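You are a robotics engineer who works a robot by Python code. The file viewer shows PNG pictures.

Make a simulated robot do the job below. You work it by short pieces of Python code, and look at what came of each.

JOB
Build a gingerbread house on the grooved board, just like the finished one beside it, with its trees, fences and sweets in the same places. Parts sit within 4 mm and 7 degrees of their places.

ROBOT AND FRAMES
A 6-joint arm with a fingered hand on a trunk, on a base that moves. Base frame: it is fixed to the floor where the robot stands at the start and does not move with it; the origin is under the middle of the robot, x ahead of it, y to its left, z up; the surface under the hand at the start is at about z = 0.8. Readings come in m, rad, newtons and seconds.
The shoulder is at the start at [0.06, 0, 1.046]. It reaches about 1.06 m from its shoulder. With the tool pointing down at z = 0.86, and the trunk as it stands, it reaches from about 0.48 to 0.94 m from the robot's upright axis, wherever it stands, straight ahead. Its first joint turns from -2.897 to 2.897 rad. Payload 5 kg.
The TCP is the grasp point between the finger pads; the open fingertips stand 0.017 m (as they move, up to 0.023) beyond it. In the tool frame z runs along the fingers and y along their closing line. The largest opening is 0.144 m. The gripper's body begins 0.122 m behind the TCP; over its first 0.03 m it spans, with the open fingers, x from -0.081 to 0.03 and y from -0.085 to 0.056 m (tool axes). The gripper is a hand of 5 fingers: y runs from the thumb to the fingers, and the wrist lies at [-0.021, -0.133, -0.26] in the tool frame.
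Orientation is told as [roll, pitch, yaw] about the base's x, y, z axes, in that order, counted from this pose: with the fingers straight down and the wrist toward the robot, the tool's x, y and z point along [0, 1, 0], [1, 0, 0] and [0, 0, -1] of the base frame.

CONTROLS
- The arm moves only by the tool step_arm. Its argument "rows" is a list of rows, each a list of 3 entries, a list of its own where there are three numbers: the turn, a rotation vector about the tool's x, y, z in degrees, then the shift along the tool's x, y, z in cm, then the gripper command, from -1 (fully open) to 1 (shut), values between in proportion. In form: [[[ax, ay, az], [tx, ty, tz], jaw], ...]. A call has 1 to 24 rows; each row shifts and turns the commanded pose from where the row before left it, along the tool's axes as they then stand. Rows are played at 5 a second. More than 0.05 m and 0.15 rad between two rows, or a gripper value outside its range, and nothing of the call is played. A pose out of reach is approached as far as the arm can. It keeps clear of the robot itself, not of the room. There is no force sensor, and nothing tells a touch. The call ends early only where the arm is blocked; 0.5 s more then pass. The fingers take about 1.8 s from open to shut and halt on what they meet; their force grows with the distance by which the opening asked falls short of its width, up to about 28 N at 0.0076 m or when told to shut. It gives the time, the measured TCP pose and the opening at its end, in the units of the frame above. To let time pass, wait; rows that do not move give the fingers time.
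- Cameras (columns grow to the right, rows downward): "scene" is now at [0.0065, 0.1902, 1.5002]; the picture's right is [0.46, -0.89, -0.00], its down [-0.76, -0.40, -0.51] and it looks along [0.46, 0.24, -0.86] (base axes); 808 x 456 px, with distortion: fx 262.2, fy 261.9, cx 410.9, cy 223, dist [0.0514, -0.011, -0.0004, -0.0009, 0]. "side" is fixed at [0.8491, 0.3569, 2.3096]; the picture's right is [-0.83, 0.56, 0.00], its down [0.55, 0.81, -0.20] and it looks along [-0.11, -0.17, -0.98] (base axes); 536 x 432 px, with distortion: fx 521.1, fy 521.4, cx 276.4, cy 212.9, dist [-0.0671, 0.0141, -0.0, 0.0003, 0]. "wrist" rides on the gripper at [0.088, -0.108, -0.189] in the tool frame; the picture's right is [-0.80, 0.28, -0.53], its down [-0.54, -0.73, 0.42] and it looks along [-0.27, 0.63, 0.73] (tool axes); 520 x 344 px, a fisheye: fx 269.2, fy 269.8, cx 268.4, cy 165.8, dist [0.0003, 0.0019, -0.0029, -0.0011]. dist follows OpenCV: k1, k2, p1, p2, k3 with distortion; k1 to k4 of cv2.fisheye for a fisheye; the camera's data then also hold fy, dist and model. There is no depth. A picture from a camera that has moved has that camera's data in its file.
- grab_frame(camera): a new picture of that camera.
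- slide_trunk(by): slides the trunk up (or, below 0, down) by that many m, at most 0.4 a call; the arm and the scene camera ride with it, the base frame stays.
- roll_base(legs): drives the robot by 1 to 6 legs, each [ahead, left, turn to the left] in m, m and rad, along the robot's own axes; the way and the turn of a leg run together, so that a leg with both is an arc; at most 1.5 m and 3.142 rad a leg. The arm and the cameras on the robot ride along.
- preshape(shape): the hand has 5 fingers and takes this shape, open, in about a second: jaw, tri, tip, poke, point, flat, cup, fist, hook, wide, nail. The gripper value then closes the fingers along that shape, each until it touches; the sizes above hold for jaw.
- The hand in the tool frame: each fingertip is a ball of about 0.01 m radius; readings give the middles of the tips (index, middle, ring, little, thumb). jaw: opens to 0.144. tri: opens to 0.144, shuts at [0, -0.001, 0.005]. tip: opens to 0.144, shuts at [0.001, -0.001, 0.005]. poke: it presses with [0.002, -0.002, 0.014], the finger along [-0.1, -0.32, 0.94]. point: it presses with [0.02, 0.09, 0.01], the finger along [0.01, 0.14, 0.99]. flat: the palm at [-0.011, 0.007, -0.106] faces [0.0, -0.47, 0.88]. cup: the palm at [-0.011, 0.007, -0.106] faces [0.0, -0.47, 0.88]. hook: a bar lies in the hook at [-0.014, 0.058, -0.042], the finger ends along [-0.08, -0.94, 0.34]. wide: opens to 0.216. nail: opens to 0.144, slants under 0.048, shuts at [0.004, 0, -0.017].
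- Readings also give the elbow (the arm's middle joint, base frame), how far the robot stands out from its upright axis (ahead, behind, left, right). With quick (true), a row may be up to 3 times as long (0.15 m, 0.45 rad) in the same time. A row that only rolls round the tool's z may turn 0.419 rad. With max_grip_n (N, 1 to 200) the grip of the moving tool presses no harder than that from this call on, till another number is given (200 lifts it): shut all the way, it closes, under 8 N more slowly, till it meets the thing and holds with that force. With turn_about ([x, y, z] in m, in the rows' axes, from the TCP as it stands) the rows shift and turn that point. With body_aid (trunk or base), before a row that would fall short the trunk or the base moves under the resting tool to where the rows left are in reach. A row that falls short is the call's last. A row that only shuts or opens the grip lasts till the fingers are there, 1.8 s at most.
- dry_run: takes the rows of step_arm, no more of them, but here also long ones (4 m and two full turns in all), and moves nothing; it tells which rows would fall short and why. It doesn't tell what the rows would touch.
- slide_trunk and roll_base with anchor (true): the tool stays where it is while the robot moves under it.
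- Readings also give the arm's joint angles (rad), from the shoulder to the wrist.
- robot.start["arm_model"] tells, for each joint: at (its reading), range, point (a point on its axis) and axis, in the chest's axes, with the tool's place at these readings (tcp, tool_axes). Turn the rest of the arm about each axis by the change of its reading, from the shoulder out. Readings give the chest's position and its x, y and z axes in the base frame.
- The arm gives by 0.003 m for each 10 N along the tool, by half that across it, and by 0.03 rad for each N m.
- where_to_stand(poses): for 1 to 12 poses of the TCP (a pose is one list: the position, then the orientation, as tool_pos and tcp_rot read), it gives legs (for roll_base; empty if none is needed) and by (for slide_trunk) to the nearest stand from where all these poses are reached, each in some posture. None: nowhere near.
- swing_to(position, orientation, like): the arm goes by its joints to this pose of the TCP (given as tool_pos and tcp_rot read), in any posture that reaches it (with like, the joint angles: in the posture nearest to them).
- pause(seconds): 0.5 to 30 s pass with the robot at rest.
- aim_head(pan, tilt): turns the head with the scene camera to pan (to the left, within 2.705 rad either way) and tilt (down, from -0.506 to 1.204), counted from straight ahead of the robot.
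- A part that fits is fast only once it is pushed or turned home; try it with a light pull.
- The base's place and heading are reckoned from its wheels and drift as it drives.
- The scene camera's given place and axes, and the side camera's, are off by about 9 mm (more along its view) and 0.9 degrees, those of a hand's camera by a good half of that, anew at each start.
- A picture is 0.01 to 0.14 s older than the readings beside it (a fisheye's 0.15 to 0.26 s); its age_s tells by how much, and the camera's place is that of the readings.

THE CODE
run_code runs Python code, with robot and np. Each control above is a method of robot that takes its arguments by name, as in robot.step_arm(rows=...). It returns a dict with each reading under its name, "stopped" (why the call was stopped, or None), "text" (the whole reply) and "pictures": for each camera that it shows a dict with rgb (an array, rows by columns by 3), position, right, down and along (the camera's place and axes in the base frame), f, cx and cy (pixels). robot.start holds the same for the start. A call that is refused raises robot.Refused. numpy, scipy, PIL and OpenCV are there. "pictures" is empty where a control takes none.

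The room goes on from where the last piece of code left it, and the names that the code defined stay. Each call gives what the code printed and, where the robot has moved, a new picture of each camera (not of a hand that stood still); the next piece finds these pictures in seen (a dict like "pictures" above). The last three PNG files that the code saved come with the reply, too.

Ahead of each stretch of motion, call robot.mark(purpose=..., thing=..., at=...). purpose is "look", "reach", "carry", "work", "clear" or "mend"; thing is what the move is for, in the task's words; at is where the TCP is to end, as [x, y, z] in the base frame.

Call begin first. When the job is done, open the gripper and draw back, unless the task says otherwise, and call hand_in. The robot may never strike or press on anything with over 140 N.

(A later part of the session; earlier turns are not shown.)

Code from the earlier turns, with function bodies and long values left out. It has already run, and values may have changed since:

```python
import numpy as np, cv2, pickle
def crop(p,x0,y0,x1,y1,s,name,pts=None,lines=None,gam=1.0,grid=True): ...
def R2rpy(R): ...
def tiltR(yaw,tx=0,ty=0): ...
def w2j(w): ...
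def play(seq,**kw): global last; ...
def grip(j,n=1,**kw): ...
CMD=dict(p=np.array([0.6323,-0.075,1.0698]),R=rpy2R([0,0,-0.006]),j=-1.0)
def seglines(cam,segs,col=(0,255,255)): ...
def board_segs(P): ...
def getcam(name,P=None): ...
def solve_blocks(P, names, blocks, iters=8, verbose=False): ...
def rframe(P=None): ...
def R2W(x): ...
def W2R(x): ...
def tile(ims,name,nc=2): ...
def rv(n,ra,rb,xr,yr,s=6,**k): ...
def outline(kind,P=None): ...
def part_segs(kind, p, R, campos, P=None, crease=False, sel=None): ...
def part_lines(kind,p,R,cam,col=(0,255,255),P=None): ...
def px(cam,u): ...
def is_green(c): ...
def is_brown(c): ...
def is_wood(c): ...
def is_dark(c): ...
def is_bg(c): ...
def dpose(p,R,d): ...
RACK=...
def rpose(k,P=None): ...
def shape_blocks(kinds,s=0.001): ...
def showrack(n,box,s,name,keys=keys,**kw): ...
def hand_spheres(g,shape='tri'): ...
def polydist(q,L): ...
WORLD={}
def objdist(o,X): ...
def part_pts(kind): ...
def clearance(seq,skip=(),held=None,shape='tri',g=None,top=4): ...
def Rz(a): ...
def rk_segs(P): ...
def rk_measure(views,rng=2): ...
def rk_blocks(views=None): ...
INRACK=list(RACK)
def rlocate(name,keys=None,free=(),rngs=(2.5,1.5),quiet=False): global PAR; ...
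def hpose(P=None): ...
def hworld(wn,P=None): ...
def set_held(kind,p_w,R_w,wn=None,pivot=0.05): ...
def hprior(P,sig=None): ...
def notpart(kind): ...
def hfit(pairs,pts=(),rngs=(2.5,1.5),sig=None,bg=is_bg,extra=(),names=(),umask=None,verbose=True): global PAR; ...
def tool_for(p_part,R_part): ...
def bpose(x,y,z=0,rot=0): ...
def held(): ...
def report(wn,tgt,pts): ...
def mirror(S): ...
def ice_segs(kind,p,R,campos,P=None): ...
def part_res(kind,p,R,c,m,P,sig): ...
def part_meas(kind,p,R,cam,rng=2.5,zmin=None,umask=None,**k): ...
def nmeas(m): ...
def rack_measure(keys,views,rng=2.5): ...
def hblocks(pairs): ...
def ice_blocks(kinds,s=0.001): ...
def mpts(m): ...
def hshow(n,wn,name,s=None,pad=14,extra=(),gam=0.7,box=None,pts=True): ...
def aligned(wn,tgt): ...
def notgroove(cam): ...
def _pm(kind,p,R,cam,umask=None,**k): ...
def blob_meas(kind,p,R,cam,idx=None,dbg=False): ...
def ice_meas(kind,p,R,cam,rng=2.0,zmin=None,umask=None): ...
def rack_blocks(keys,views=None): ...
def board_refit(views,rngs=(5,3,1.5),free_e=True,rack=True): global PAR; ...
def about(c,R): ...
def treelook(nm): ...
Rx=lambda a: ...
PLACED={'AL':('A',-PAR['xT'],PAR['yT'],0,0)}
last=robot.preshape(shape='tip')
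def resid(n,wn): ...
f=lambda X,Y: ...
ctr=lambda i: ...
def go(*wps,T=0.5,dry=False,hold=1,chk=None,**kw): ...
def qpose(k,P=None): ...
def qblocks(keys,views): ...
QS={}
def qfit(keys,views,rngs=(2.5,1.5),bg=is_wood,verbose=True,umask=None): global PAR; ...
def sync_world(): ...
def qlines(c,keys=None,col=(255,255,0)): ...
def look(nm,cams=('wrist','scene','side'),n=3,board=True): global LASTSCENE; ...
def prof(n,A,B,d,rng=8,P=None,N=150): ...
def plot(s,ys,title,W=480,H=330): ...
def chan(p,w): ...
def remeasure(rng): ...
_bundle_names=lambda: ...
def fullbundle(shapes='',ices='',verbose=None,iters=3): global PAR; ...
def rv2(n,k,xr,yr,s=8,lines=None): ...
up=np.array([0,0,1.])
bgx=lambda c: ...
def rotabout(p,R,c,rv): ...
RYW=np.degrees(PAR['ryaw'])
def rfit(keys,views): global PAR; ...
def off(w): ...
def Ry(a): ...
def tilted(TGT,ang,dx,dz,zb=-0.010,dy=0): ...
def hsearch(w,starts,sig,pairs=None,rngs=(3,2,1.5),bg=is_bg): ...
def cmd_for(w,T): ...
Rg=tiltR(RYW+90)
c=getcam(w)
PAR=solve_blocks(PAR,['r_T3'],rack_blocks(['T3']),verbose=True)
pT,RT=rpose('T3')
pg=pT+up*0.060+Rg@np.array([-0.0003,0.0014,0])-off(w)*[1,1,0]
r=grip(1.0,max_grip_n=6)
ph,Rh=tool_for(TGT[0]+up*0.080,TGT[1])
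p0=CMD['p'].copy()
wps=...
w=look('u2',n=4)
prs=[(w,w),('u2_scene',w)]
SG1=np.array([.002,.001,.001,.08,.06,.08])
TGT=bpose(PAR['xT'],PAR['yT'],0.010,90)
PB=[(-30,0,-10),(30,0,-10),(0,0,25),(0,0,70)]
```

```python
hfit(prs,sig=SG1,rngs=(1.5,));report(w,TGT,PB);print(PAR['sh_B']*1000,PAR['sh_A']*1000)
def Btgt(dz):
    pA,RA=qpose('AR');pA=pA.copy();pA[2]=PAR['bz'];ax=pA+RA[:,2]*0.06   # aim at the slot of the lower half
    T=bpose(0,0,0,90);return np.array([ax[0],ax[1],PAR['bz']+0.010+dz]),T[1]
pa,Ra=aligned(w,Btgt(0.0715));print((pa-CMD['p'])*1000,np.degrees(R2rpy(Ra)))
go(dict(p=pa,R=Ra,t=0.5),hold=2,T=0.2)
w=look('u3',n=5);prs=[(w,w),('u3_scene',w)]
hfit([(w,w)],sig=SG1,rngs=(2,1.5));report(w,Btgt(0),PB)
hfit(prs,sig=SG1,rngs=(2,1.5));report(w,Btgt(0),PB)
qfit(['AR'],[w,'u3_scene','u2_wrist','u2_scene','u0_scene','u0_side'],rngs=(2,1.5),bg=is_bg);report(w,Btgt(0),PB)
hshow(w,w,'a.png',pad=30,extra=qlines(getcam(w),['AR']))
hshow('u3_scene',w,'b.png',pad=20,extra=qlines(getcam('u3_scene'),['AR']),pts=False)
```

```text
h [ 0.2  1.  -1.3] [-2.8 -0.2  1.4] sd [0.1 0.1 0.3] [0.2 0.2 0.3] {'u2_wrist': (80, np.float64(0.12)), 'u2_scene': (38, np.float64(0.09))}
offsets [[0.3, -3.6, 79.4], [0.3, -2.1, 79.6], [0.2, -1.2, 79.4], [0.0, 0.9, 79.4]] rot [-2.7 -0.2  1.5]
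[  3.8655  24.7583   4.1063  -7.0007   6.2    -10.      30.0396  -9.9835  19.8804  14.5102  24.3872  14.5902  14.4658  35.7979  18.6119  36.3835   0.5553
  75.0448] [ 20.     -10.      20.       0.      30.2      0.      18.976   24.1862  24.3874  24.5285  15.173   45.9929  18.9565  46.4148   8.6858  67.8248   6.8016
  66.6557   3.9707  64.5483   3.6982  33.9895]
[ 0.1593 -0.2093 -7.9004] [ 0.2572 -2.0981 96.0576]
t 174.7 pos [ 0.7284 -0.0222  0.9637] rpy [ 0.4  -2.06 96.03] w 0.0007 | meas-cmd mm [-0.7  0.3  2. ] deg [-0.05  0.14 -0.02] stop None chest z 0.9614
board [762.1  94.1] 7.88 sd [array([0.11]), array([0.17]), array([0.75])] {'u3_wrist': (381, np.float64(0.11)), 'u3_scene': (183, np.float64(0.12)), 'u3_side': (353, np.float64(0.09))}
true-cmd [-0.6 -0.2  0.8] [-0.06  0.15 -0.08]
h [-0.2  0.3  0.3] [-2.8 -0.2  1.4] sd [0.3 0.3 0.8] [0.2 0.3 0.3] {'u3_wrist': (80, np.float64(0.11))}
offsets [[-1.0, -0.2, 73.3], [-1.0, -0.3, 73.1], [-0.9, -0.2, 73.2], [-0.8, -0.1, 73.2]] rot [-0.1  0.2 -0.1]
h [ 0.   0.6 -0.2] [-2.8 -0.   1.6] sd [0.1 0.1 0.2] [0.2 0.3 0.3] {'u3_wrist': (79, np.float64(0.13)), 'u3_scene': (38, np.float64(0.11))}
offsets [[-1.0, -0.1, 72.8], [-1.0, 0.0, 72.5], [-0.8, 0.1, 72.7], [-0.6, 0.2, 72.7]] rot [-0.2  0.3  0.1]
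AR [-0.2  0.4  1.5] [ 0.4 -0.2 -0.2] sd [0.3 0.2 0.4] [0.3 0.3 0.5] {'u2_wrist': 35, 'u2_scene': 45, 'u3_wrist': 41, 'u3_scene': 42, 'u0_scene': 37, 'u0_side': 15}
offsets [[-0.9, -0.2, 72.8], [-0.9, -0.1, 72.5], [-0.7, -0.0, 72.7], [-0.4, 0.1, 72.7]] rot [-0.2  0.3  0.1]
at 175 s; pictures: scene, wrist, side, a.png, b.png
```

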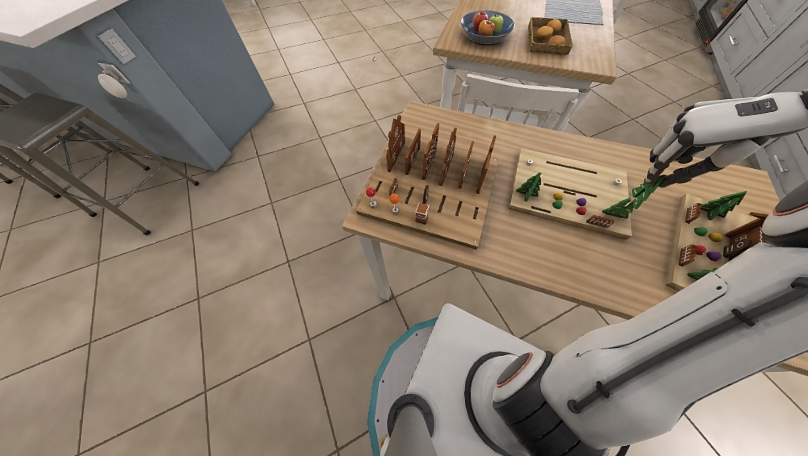

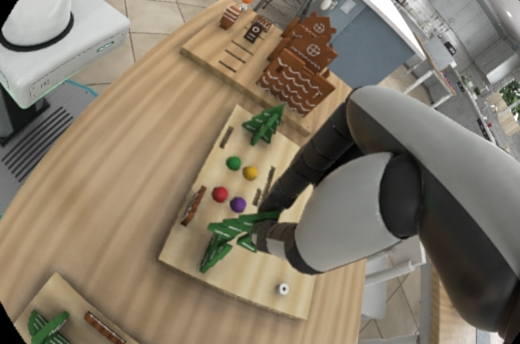

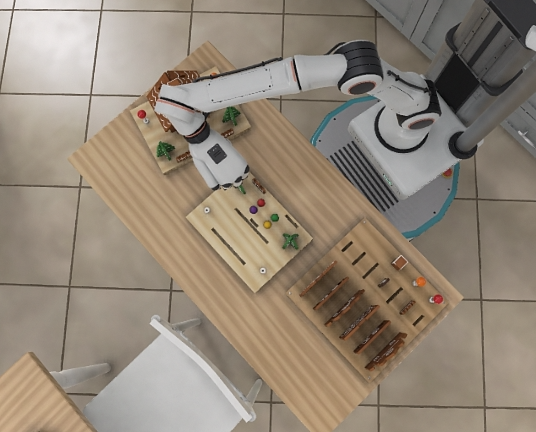

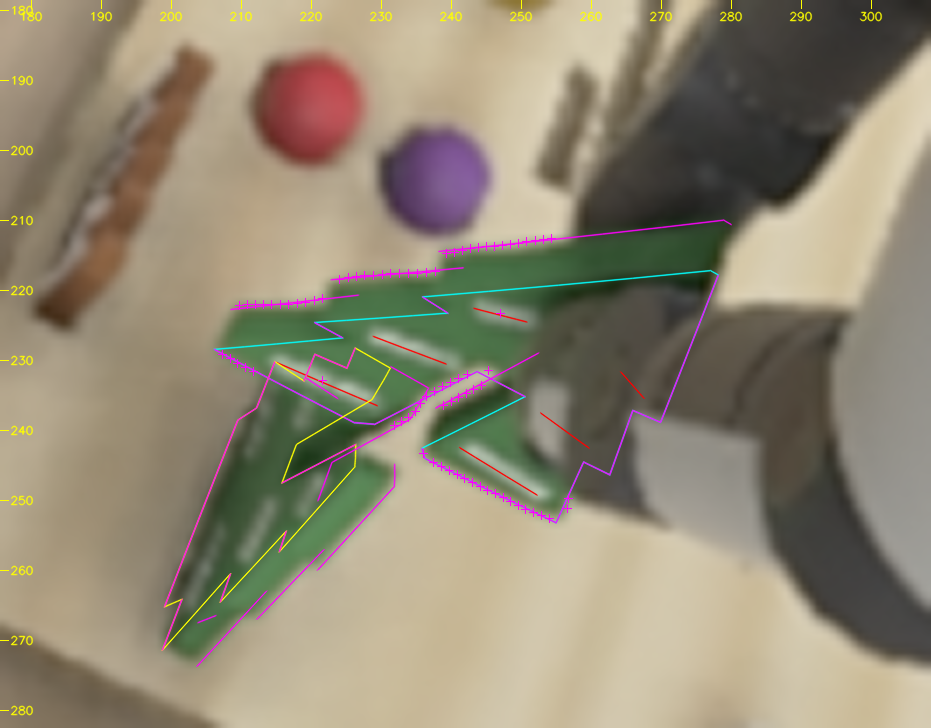

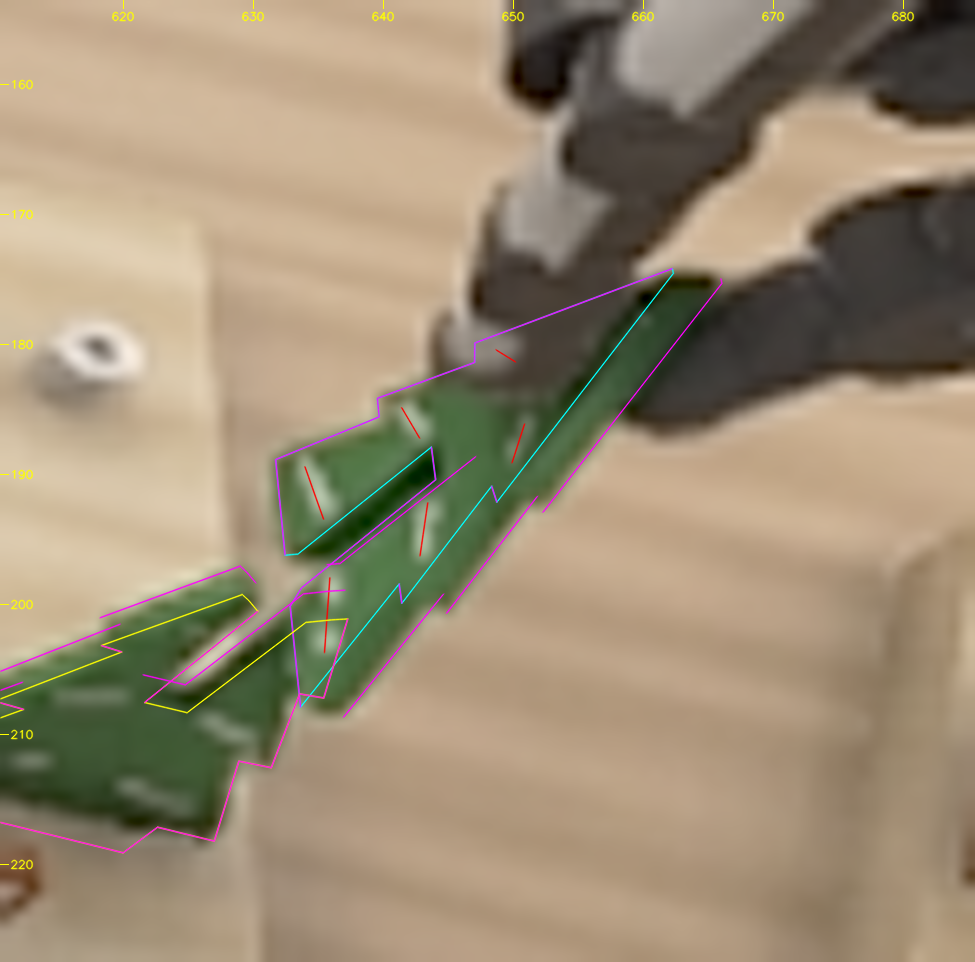

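```python
a1=aligned(w,Btgt(0.069));a2=aligned(w,Btgt(0.038))
go(dict(p=a1[0],R=a1[1],t=0.25),dict(p=a2[0],R=a2[1],v=0.04),hold=2,T=0.2)
w=look('u4',n=4);prs=[(w,w),('u4_scene',w)]
hfit(prs,sig=SG1,rngs=(2,1.5))
qfit(['AR'],[w,'u4_scene'],rngs=(1.5,),bg=is_bg);report(w,Btgt(0),PB)
hshow(w,w,'a.png',pad=30,extra=qlines(getcam(w),['AR']))
hshow('u4_scene',w,'b.png',pad=20,extra=qlines(getcam('u4_scene'),['AR']),pts=False)
```

```text
t 177.0 pos [ 0.7289 -0.0214  0.9282] rpy [ 0.   -2.29 96.14] w 0.0 | meas-cmd mm [-0.7  1.1  1.1] deg [-0.    0.04  0.18] stop None chest z 0.9614
board [762.1  94.1] 7.88 sd [array([0.11]), array([0.17]), array([0.72])] {'u4_wrist': (371, np.float64(0.1)), 'u4_scene': (181, np.float64(0.13)), 'u4_side': (349, np.float64(0.09))}
true-cmd [-0.   0.   0.9] [-0.07  0.02  0.04]
h [ 0.2  0.7 -0.1] [-3.1  0.3  1.8] sd [0.2 0.1 0.3] [0.2 0.3 0.3] {'u4_wrist': (64, np.float64(0.11)), 'u4_scene': (27, np.float64(0.25))}
AR [-0.1  0.4  1.5] [0.6 0.  0.1] sd [0.4 0.4 0.6] [0.4 0.5 0.7] {'u4_wrist': 32, 'u4_scene': 29}
offsets [[0.8, 0.2, 38.3], [0.8, 0.5, 38.1], [0.9, 0.5, 38.2], [1.0, 0.7, 38.2]] rot [-0.3  0.2  0.3]
at 177 s; pictures: scene, wrist, side, a.png, b.png
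```

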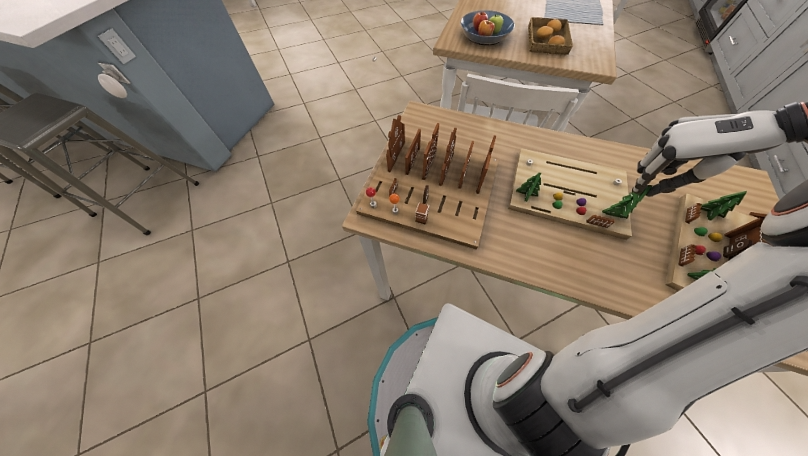

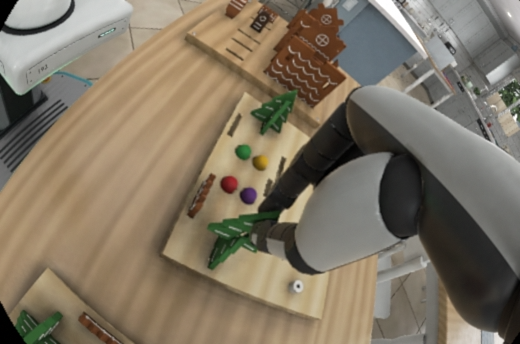

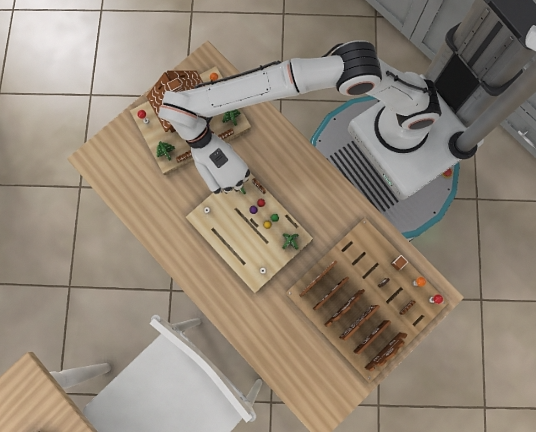

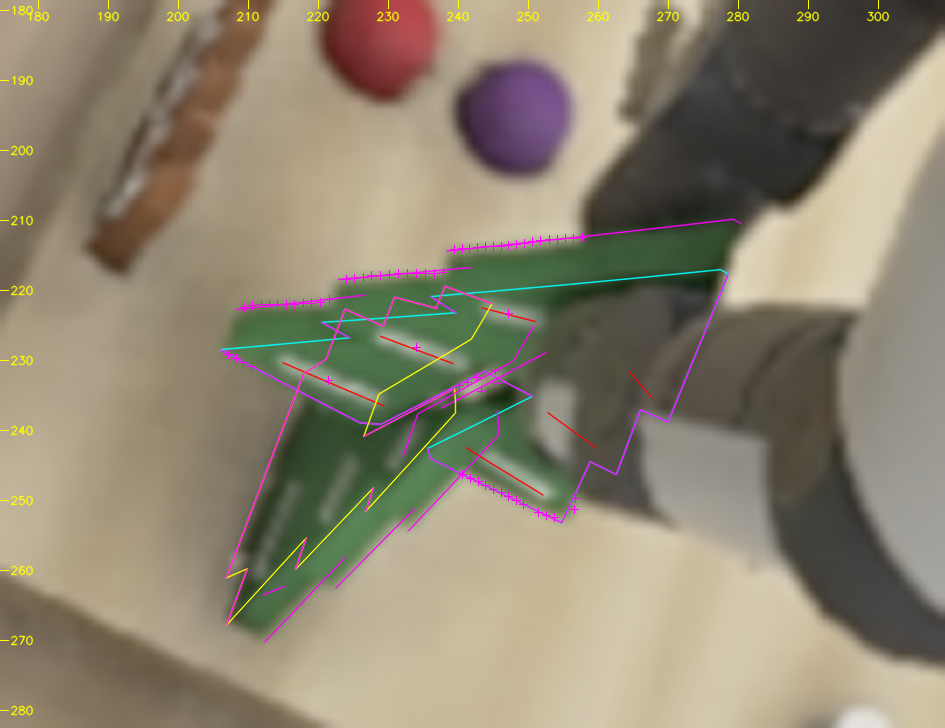

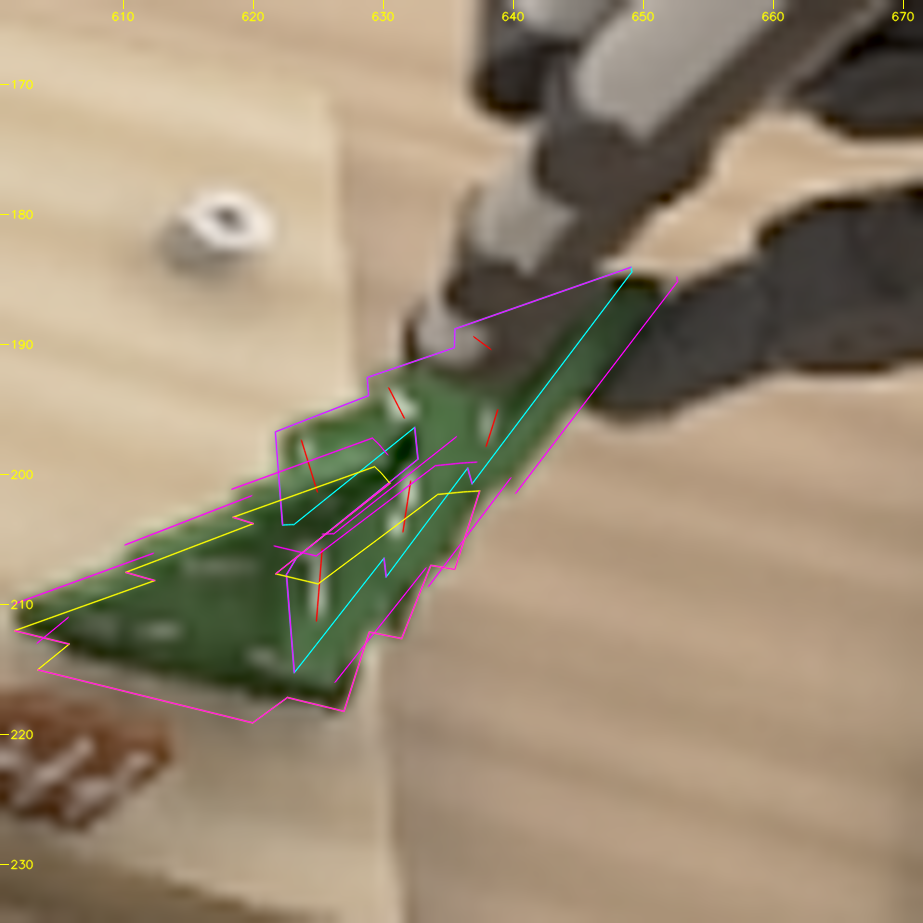

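```python
d=-bpose(0,0,0,90)[1]@np.array([0.0005,0.0002,0])
p0=CMD['p'].copy()
go(dict(p=p0+d-up*0.003,t=0.2),dict(p=p0+d-up*0.021,v=0.025),hold=2,T=0.2)
w=look('u5',n=3);prs=[(w,w),('u5_scene',w)]
hfit(prs,sig=np.array([.002,.001,.003,.08,.06,.08]),rngs=(2,1.5));report(w,Btgt(0),PB)
hshow(w,w,'a.png',pad=30,extra=qlines(getcam(w),['AR']));print(last['fingertips'])
```

```text
t 178.6 pos [ 0.7293 -0.0235  0.9065] rpy [ 0.   -2.29 96.14] w 0.0 | meas-cmd mm [ 0.2 -0.8  0.4] deg [-0.    0.04  0.18] stop None chest z 0.9614
board [762.2  94.1] 7.91 sd [array([0.11]), array([0.17]), array([0.71])] {'u5_wrist': (362, np.float64(0.12)), 'u5_scene': (178, np.float64(0.12)), 'u5_side': (347, np.float64(0.1))}
true-cmd [-0.2 -0.9 -0. ] [-0.07  0.06  0.05]
h [-0.9 -0.2  1.1] [-4.  -1.1  0.2] sd [0.2 0.2 0.4] [0.2 0.3 0.3] {'u5_wrist': (60, np.float64(0.12)), 'u5_scene': (20, np.float64(0.52))}
offsets [[0.4, -1.9, 16.9], [0.3, -3.4, 18.1], [-0.3, -1.9, 17.5], [-1.2, -1.0, 17.5]] rot [-1.2 -1.1 -1.4]
[[0.0027, 0.0102, 0.007], [-0.0118, -0.0024, -0.0833], [-0.0358, -0.0072, -0.0936], [-0.0506, -0.0075, -0.1002], [0.0002, -0.0126, 0.0045]]
at 179 s; pictures: scene, wrist, side, a.png
```

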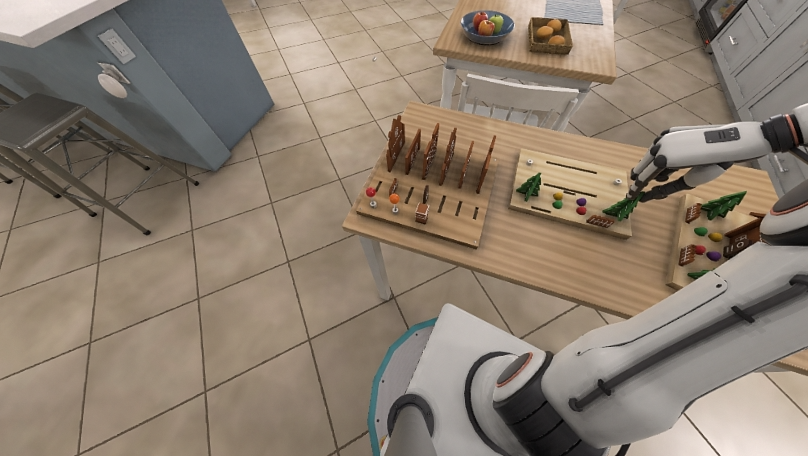

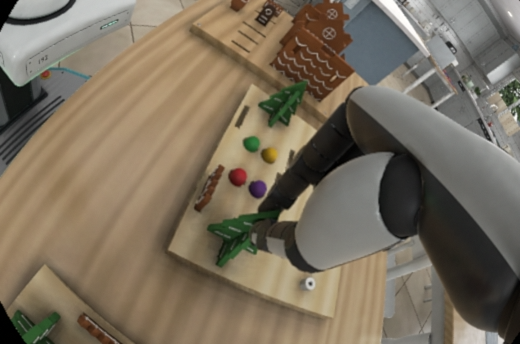

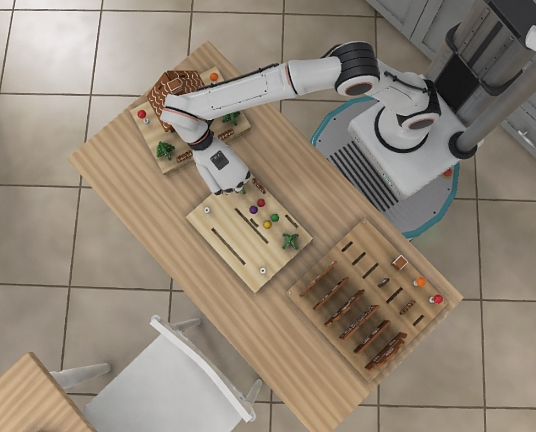

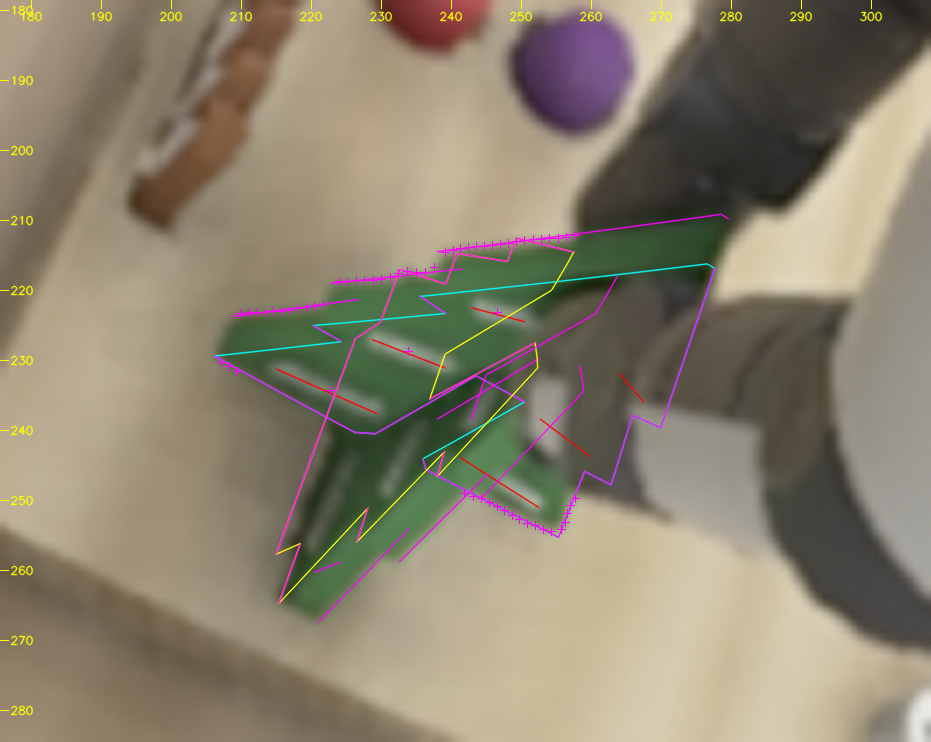

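```python
robot.mark(purpose='clear',thing='tree (upper half)',at=[float(x) for x in CMD['p']+up*0.035])
p0=CMD['p'].copy()
seq=[(p0+up*z*1e-3,CMD['R'],w2j(x)) for x,z in ((0.004,0),(0.007,0.3),(0.010,0.6),(0.012,1),(0.015,2),(0.018,5),(0.018,14),(0.018,26),(0.018,33),(0.018,35),(0.018,35))]
play(seq)
w=look('u6',n=4)
PLACED['BR']=('B',PAR['xT'],PAR['yT'],0.010,90);QS['BR']=np.array([.002,.002,.004,.06,.06,.05])
qfit(['AR','BR'],[w,'u6_scene'],rngs=(3,2,1.5),bg=is_bg)
c=getcam(w);crop(c,180,195,290,290,9,'a.png',lines=qlines(c,['AR'])+qlines(c,['BR'],(0,255,255)),gam=0.65)
c=getcam('u6_scene');crop(c,595,180,660,230,14,'b.png',lines=qlines(c,['AR'])+qlines(c,['BR'],(0,255,255)),gam=0.65)
```

```text
t 182.1 pos [ 0.7282 -0.0219  0.9422] rpy [ 0.   -2.29 96.14] w 0.016 | meas-cmd mm [-0.9  0.8  1.1] deg [-0.    0.04  0.18] stop None chest z 0.9614
board [762.1  94. ] 7.88 sd [array([0.11]), array([0.17]), array([0.73])] {'u6_wrist': (384, np.float64(0.1)), 'u6_scene': (183, np.float64(0.12)), 'u6_side': (348, np.float64(0.09))}
true-cmd [-0.3  0.2  0.8] [-0.12 -0.02  0.06]
AR [0.2 0.7 1.7] [ 0.2 -0.2  0. ] sd [0.4 0.4 0.5] [0.7 0.4 0.6] {'u6_wrist': 23, 'u6_scene': 34}
BR [ 1.  -1.6  1.8] [-1.9 -0.2 -0.9] sd [0.3 0.3 0.6] [0.3 0.4 0.5] {'u6_wrist': 43, 'u6_scene': 25}
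at 182 s; pictures: scene, wrist, side, a.png, b.png
```

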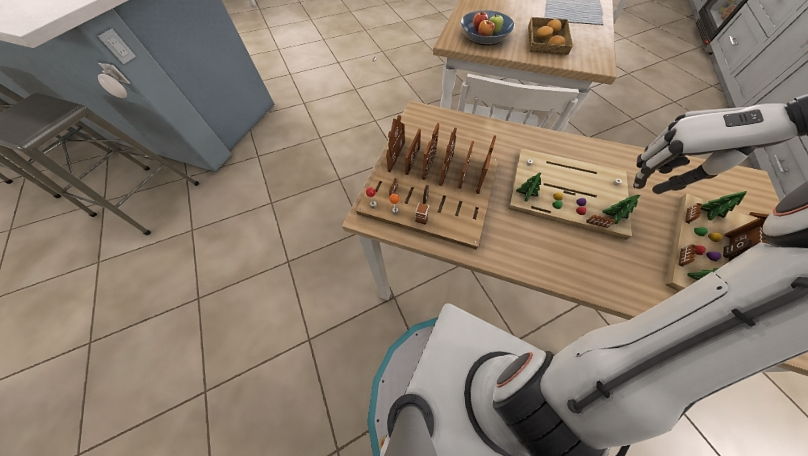

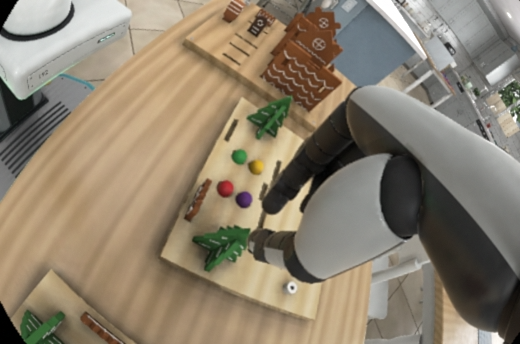

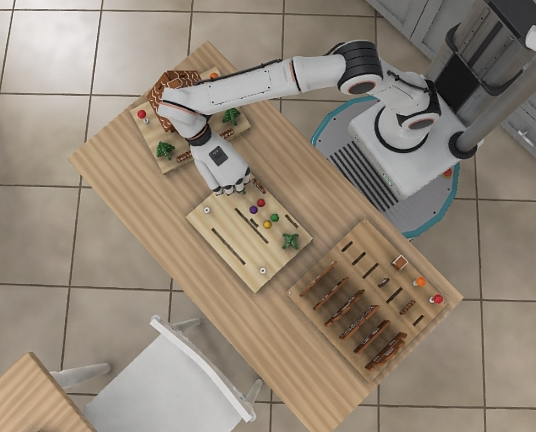

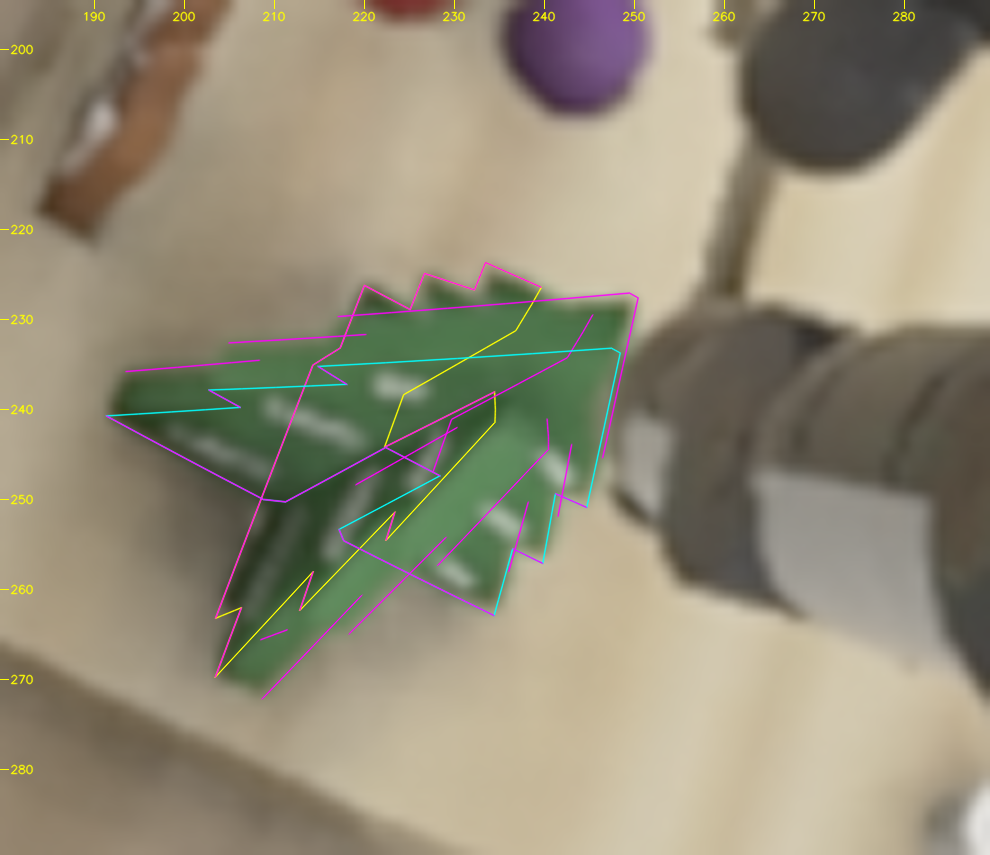

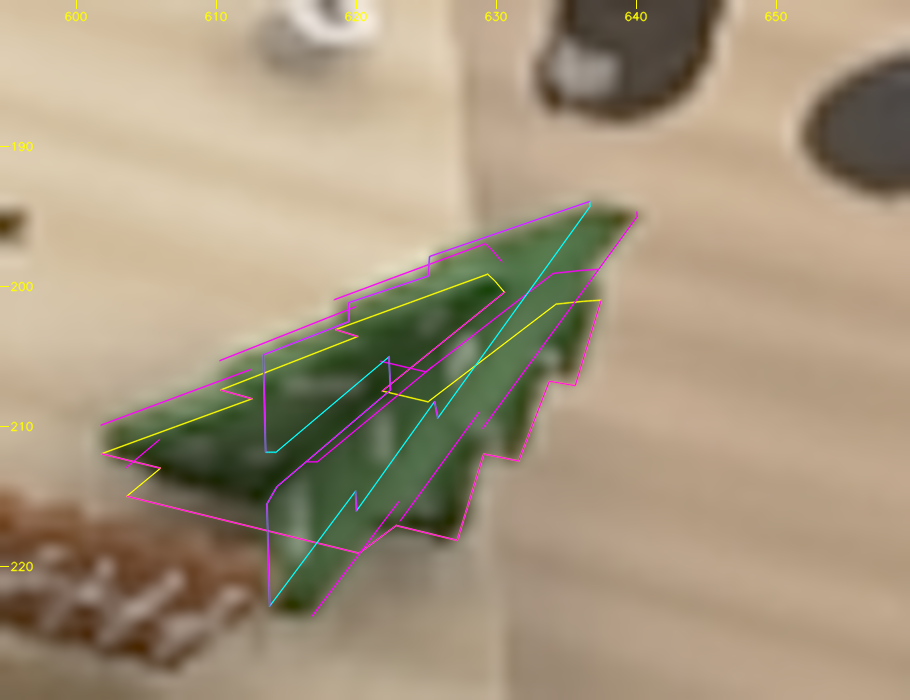

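```python
QS['AL']=QS['AR'];QS['BL']=QS['BR']
qfit(['AL','BL'],['u6_wrist','u6_scene','u5_wrist','t5_wrist','f9_wrist','u6_side'],rngs=(2,1.5),bg=is_bg)
PAR=solve_blocks(PAR,['r_F2'],rack_blocks(['F2']),verbose=True);sync_world()
pT,RT=rpose('F2');Rg=tiltR(RYW+90);pg=pT+up*0.0245+Rg@np.array([0,0.0014,0])
robot.mark(purpose='reach',thing='fence',at=[float(x) for x in pg])
go(dict(p=[0.61,0.22,0.965]),dict(p=pg+up*0.085+[0,-0.03,0],R=Rg),dict(p=pg+up*0.035,v=0.12),hold=2,chk=dict(shape='tip'))
w=look('h0',board=False);rack_measure(['F2'],[w],2);PAR=solve_blocks(PAR,['r_F2'],rack_blocks(['F2']),verbose=True)
c=getcam(w);crop(c,130,100,400,320,4,'a.png',lines=sum([part_lines(RACK[k][0],*rpose(k),c) for k in ('F2','Dr')],[]),gam=0.8)
```

```text
AL [-0.7  0.3  1.1] [0.3 0.3 0.4] sd [0.2 0.2 0.3] [0.3 0.2 0.4] {'u6_scene': 26, 't5_wrist': 62, 'f9_wrist': 69, 'u6_side': 9}
BL [-0.8 -0.8  1.3] [-0.6  0.3 -1. ] sd [0.1 0.1 0.2] [0.2 0.2 0.3] {'u6_wrist': 68, 'u6_scene': 12, 'u5_wrist': 72, 't5_wrist': 126, 'f9_wrist': 49, 'u6_side': 15}
  r_F2 [-0.62 -0.44 -0.88  6.73 -0.47  4.98] +- [ 0.13  0.31  0.28 10.36  2.89  5.38]
clear: [('F2', np.float64(16.7), 18.5, [0.0, -20.0, 5.0]), ('BR', np.float64(19.1), 0.5, [0.0, -20.0, 5.0]), ('G2', np.float64(34.2), 18.5, [-58.0, 5.0, -70.0]), ('AR', np.float64(35.3), 0.0, [0.0, -20.0, 5.0])]
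t 187.2 pos [0.5357 0.5432 0.8775] rpy [-0.06 -0.11 97.98] w 0.0161 | meas-cmd mm [-0.3  0.3 -0.6] deg [ 0.12 -0.04 -0.2 ] stop None chest z 0.9617
true-cmd [-0.2  1.  -0.4] [ 0.01  0.   -0.21]
  r_F2 [-0.6  -0.35 -0.9   9.16 -0.5   3.94] +- [0.13 0.28 0.27 9.5  2.87 4.83]
at 187 s; pictures: scene, wrist, side, a.png
```

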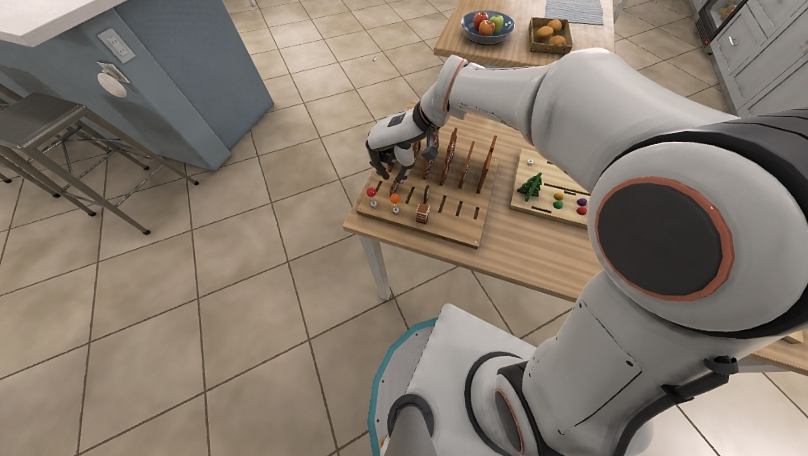

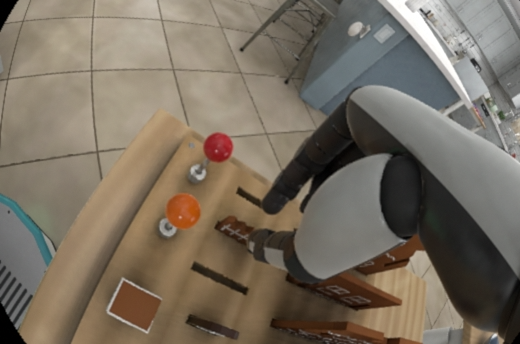

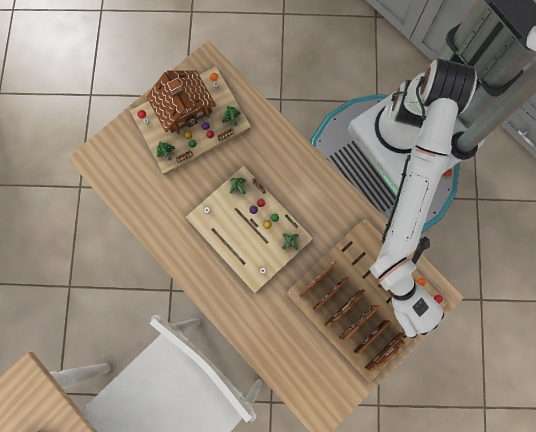

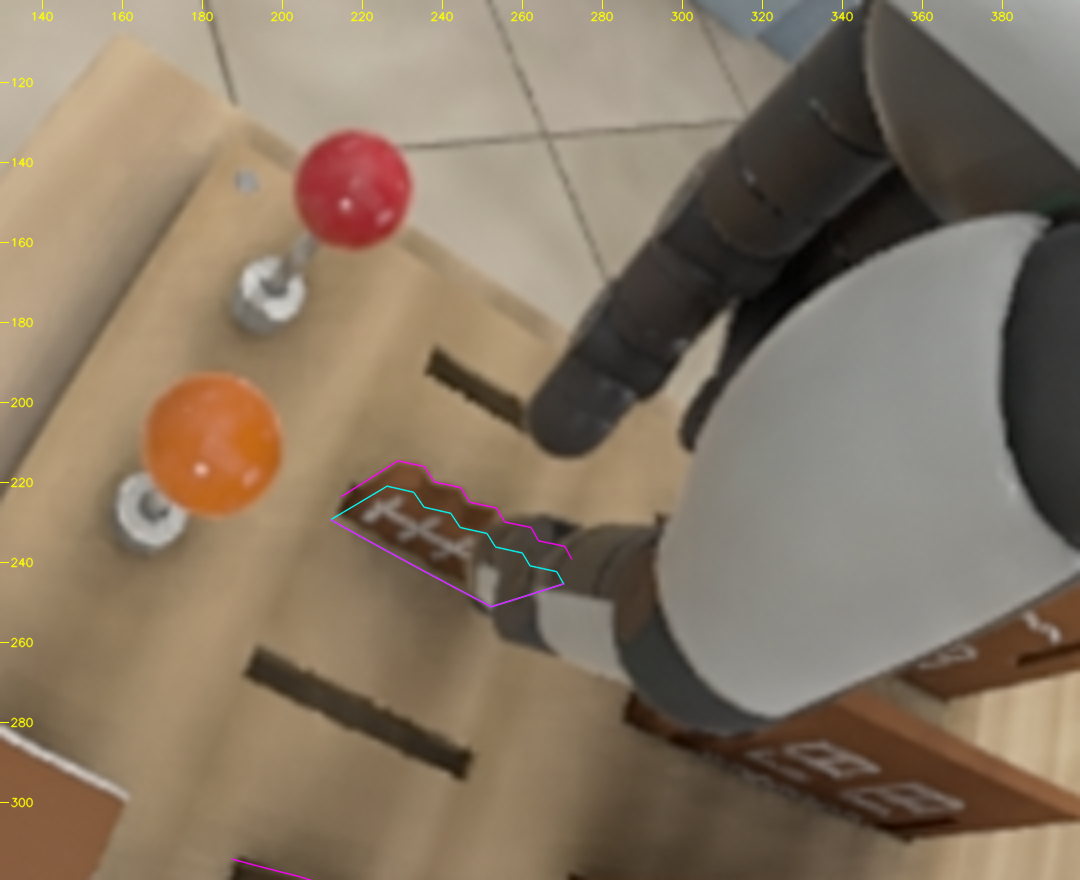

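```python
PAR['sh_F']=np.array([25,-10,25,25.6,20,30.0,15,25.6,10,30.0,5,25.6,0.01,30.0])*1e-3
rack_measure(['F2'],[w],2);PAR=solve_blocks(PAR,['r_F2'],rack_blocks(['F2']),verbose=True)
pT,RT=rpose('F2');pT[2]=PAR['bz']-0.0003;pg=pT+up*0.0245+Rg@np.array([-0.0005,0.0014,0])-off(w)*[1,1,0]
go(dict(p=pg,R=Rg,v=0.07),chk=dict(shape='tip',skip=('F2',)),hold=0)
r=grip(1.0,max_grip_n=6);print(r['fingertips'])
w=look('h1',cams=('wrist',),board=False)
set_held('F',pT,RT,wn=w,pivot=0.019);print(hpose()[0])
hfit([(w,w)],sig=np.array([.001,.001,.0003,.04,.02,.04]))
hshow(w,w,'a.png',pad=25)
INRACK.remove('F2');del WORLD['F2']
set_held('F',pT,RT,wn=w,pivot=0.019)
TGT=bpose(-PAR['xE'],PAR['yE']);ph,Rh=tool_for(*tilted(TGT,3,-0.001,0.017));print(np.degrees(R2rpy(Rh)))
p0=CMD['p'].copy()
wps=[dict(p=p0+up*0.016,v=0.05),dict(p=p0+up*0.075,v=0.15),dict(p=[0.555,0.42,0.925],R=tiltR(80)),dict(p=ph+up*0.06+[-0.035,0.03,0],R=tiltR(20)),dict(p=ph+up*0.03,R=Rh,v=0.12),dict(p=ph,v=0.08)]
seq=go(*wps,dry=True,chk=dict(shape='tip',held=held(),top=6))
pt,Rt=tool_for(*TGT);clearance([(pt,Rt,w2j(0.018))],shape='tip')
```

```text
r_F2 [-0.55 -0.28 -0.65  6.78 -0.3   3.03] +- [0.12 0.27 0.27 9.48 2.87 4.79]
clear: [('G2', np.float64(17.4), 4.5, [-60.0, 30.0, -110.0]), ('S2', np.float64(22.8), 4.5, [-58.0, 5.0, -70.0]), ('Dr', np.float64(35.0), 4.5, [0.0, -51.0, -52.0]), ('R2', np.float64(38.7), 4.5, [-54.0, -18.0, -80.0])]
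t 188.5 pos [0.5342 0.5408 0.8447] rpy [-0.06  0.   97.98] w 0.0161 | meas-cmd mm [-2.6 -1.4  0.8] deg [ 0.01 -0.06 -0.2 ] stop None chest z 0.9617
t 189.8 pos [0.5343 0.5409 0.845 ] rpy [-0.06 -0.11 97.98] w 0.0042 | meas-cmd mm [-2.5 -1.3  1.1] deg [ 0.12 -0.04 -0.2 ] stop None chest z 0.9617
[[0.0018, 0.0104, 0.0062], [-0.0119, -0.0048, -0.0744], [-0.0352, -0.0096, -0.0848], [-0.0516, -0.0102, -0.0941], [-0.0007, -0.0126, 0.0039]]
true-cmd [-0.6 -0.6 -0.1] [-0.08  0.   -0.25]
[-0.0001  0.0001  0.0244]
h [-0.2 -0.  -0. ] [ 0.2 -0.3  0.6] sd [0.4 0.7 0.3] [1.3 0.8 0.7] {'h1_wrist': (24, np.float64(0.15))}
[3.0288 0.4866 7.4762]
clear: [('Dr', np.float64(15.4), 6.5, 'part'), ('BL', np.float64(16.1), 20.5, 'part'), ('G2', np.float64(18.1), 0.0, [-60.0, 30.0, -110.0]), ('AL', np.float64(18.1), 20.5, [2.0, 27.0, -17.0]), ('gG', np.float64(18.3), 20.5, 'part'), ('S2', np.float64(23.6), 0.0, [-58.0, 5.0, -70.0])]
{'n': 21, 'err': np.float64(0.0), 'sv': np.float64(0.045), 'dq': np.float64(0.13), 'q': array([ 0.  , -0.19,  0.  ,  2.35,  0.24,  0.43, -0.52])}
clear: [('AL', np.float64(11.0), 0.0, [2.0, 35.0, -24.0]), ('BL', np.float64(17.4), 0.0, [10.0, 41.0, -70.0]), ('gG', np.float64(24.6), 0.0, [2.0, 18.0, 5.0]), ('gY', np.float64(37.3), 0.0, [2.0, 25.0, -6.0])]
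at 190 s; pictures: scene, wrist, side, a.png
```

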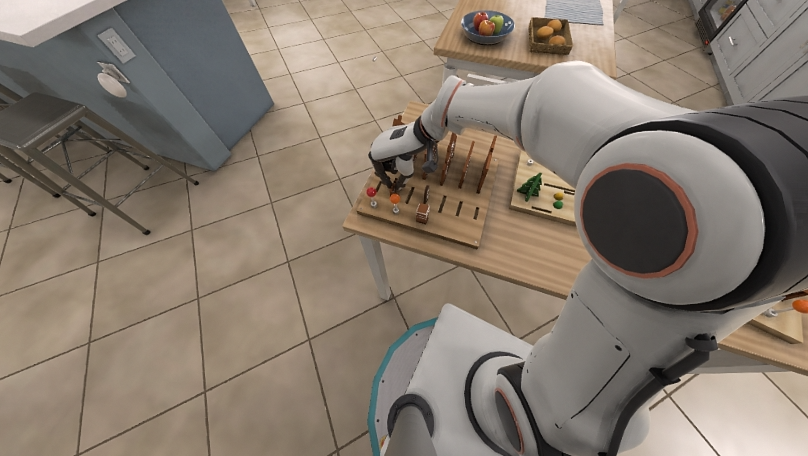

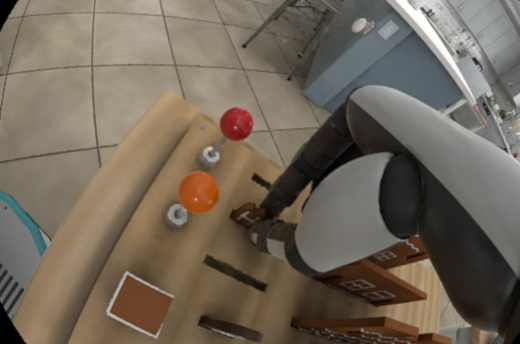

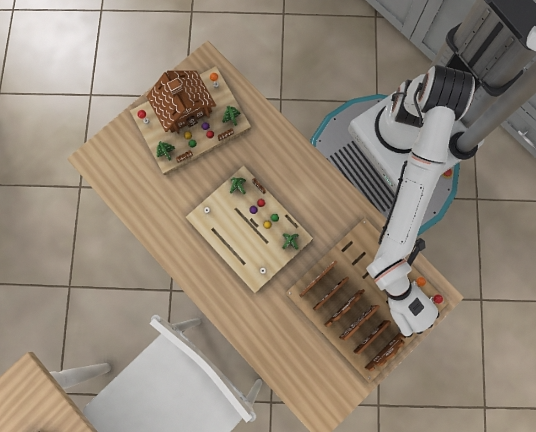

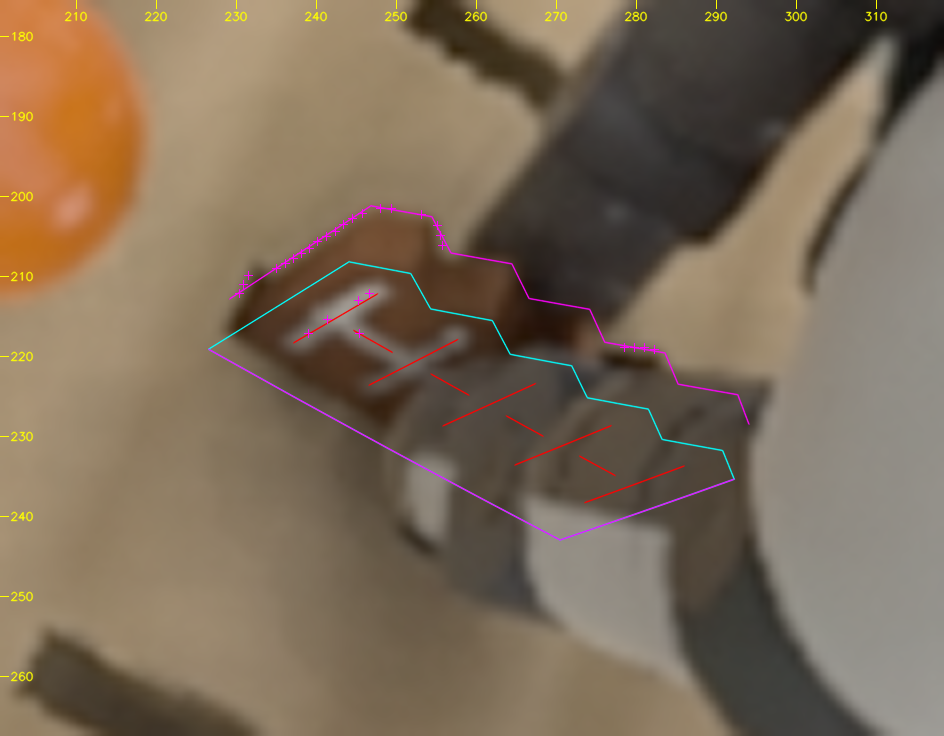

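```python
robot.mark(purpose='carry',thing='fence',at=[float(x) for x in pt])
wps[1]['p']=p0+up*0.085;wps[2]['p']=[0.555,0.42,0.93]
go(*wps,hold=2,chk=dict(shape='tip',held=held()))
w=look('h2',n=5)
SGF=np.array([.001,.001,.0005,.05,.03,.05]);PF=[(-25,0,-10),(25,0,-10),(0,0,30)]
hfit([(w,w)],sig=SGF);resid(w,w)
TGT=bpose(-PAR['xE'],PAR['yE']);report(w,TGT,PF)
hfit([(w,w),('h2_scene',w)],sig=SGF);report(w,TGT,PF)
c=getcam(w);hshow(w,w,'a.png',s=12,box=(215,195,295,250),gam=0.6,extra=seglines(c,board_segs(PAR),(0,255,0)))
hshow('h2_scene',w,'b.png',pad=12,extra=seglines(getcam('h2_scene'),board_segs(PAR),(0,255,0)),pts=True)
```

```text
clear: [('BL', np.float64(16.1), 21.5, 'part'), ('G2', np.float64(18.0), 0.0, [-60.0, 30.0, -110.0]), ('AL', np.float64(18.1), 21.5, [2.0, 27.0, -17.0]), ('gG', np.float64(18.3), 21.5, 'part')]
t 194.7 pos [0.6595 0.1506 0.8661] rpy [2.81 0.4  7.73] w 0.004 | meas-cmd mm [-0.1  0.8  5.1] deg [-0.21 -0.11  0.26] stop None chest z 0.9618
board [762.1  94. ] 7.95 sd [array([0.11]), array([0.1]), array([0.65])] {'h2_wrist': (327, np.float64(0.07)), 'h2_scene': (119, np.float64(0.09)), 'h2_side': (335, np.float64(0.08))}
true-cmd [0.3 0.5 5.7] [-0.23 -0.15  0.32]
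h [ 0.5 -0.2  0. ] [-2.3 -1.8 -0.2] sd [0.6 1.2 0.5] [2.4 1.3 2.2] {'h2_wrist': (11, np.float64(0.24))}
{12: (11, -0.09)}
offsets [[0.0, -0.8, 23.1], [0.0, -0.7, 22.3], [0.6, 0.8, 22.6]] rot [-2.2  0.9  0.1]
h [ 0.5 -0.2  0. ] [-2.4 -1.8 -0.2] sd [0.6 1.2 0.5] [2.4 1.3 2.2] {'h2_wrist': (11, np.float64(0.24)), 'h2_scene': (3, np.float64(0.02))}
offsets [[0.0, -0.8, 23.1], [0.0, -0.7, 22.3], [0.6, 0.8, 22.6]] rot [-2.3  0.9  0.1]
at 195 s; pictures: scene, wrist, side, a.png, b.png
```

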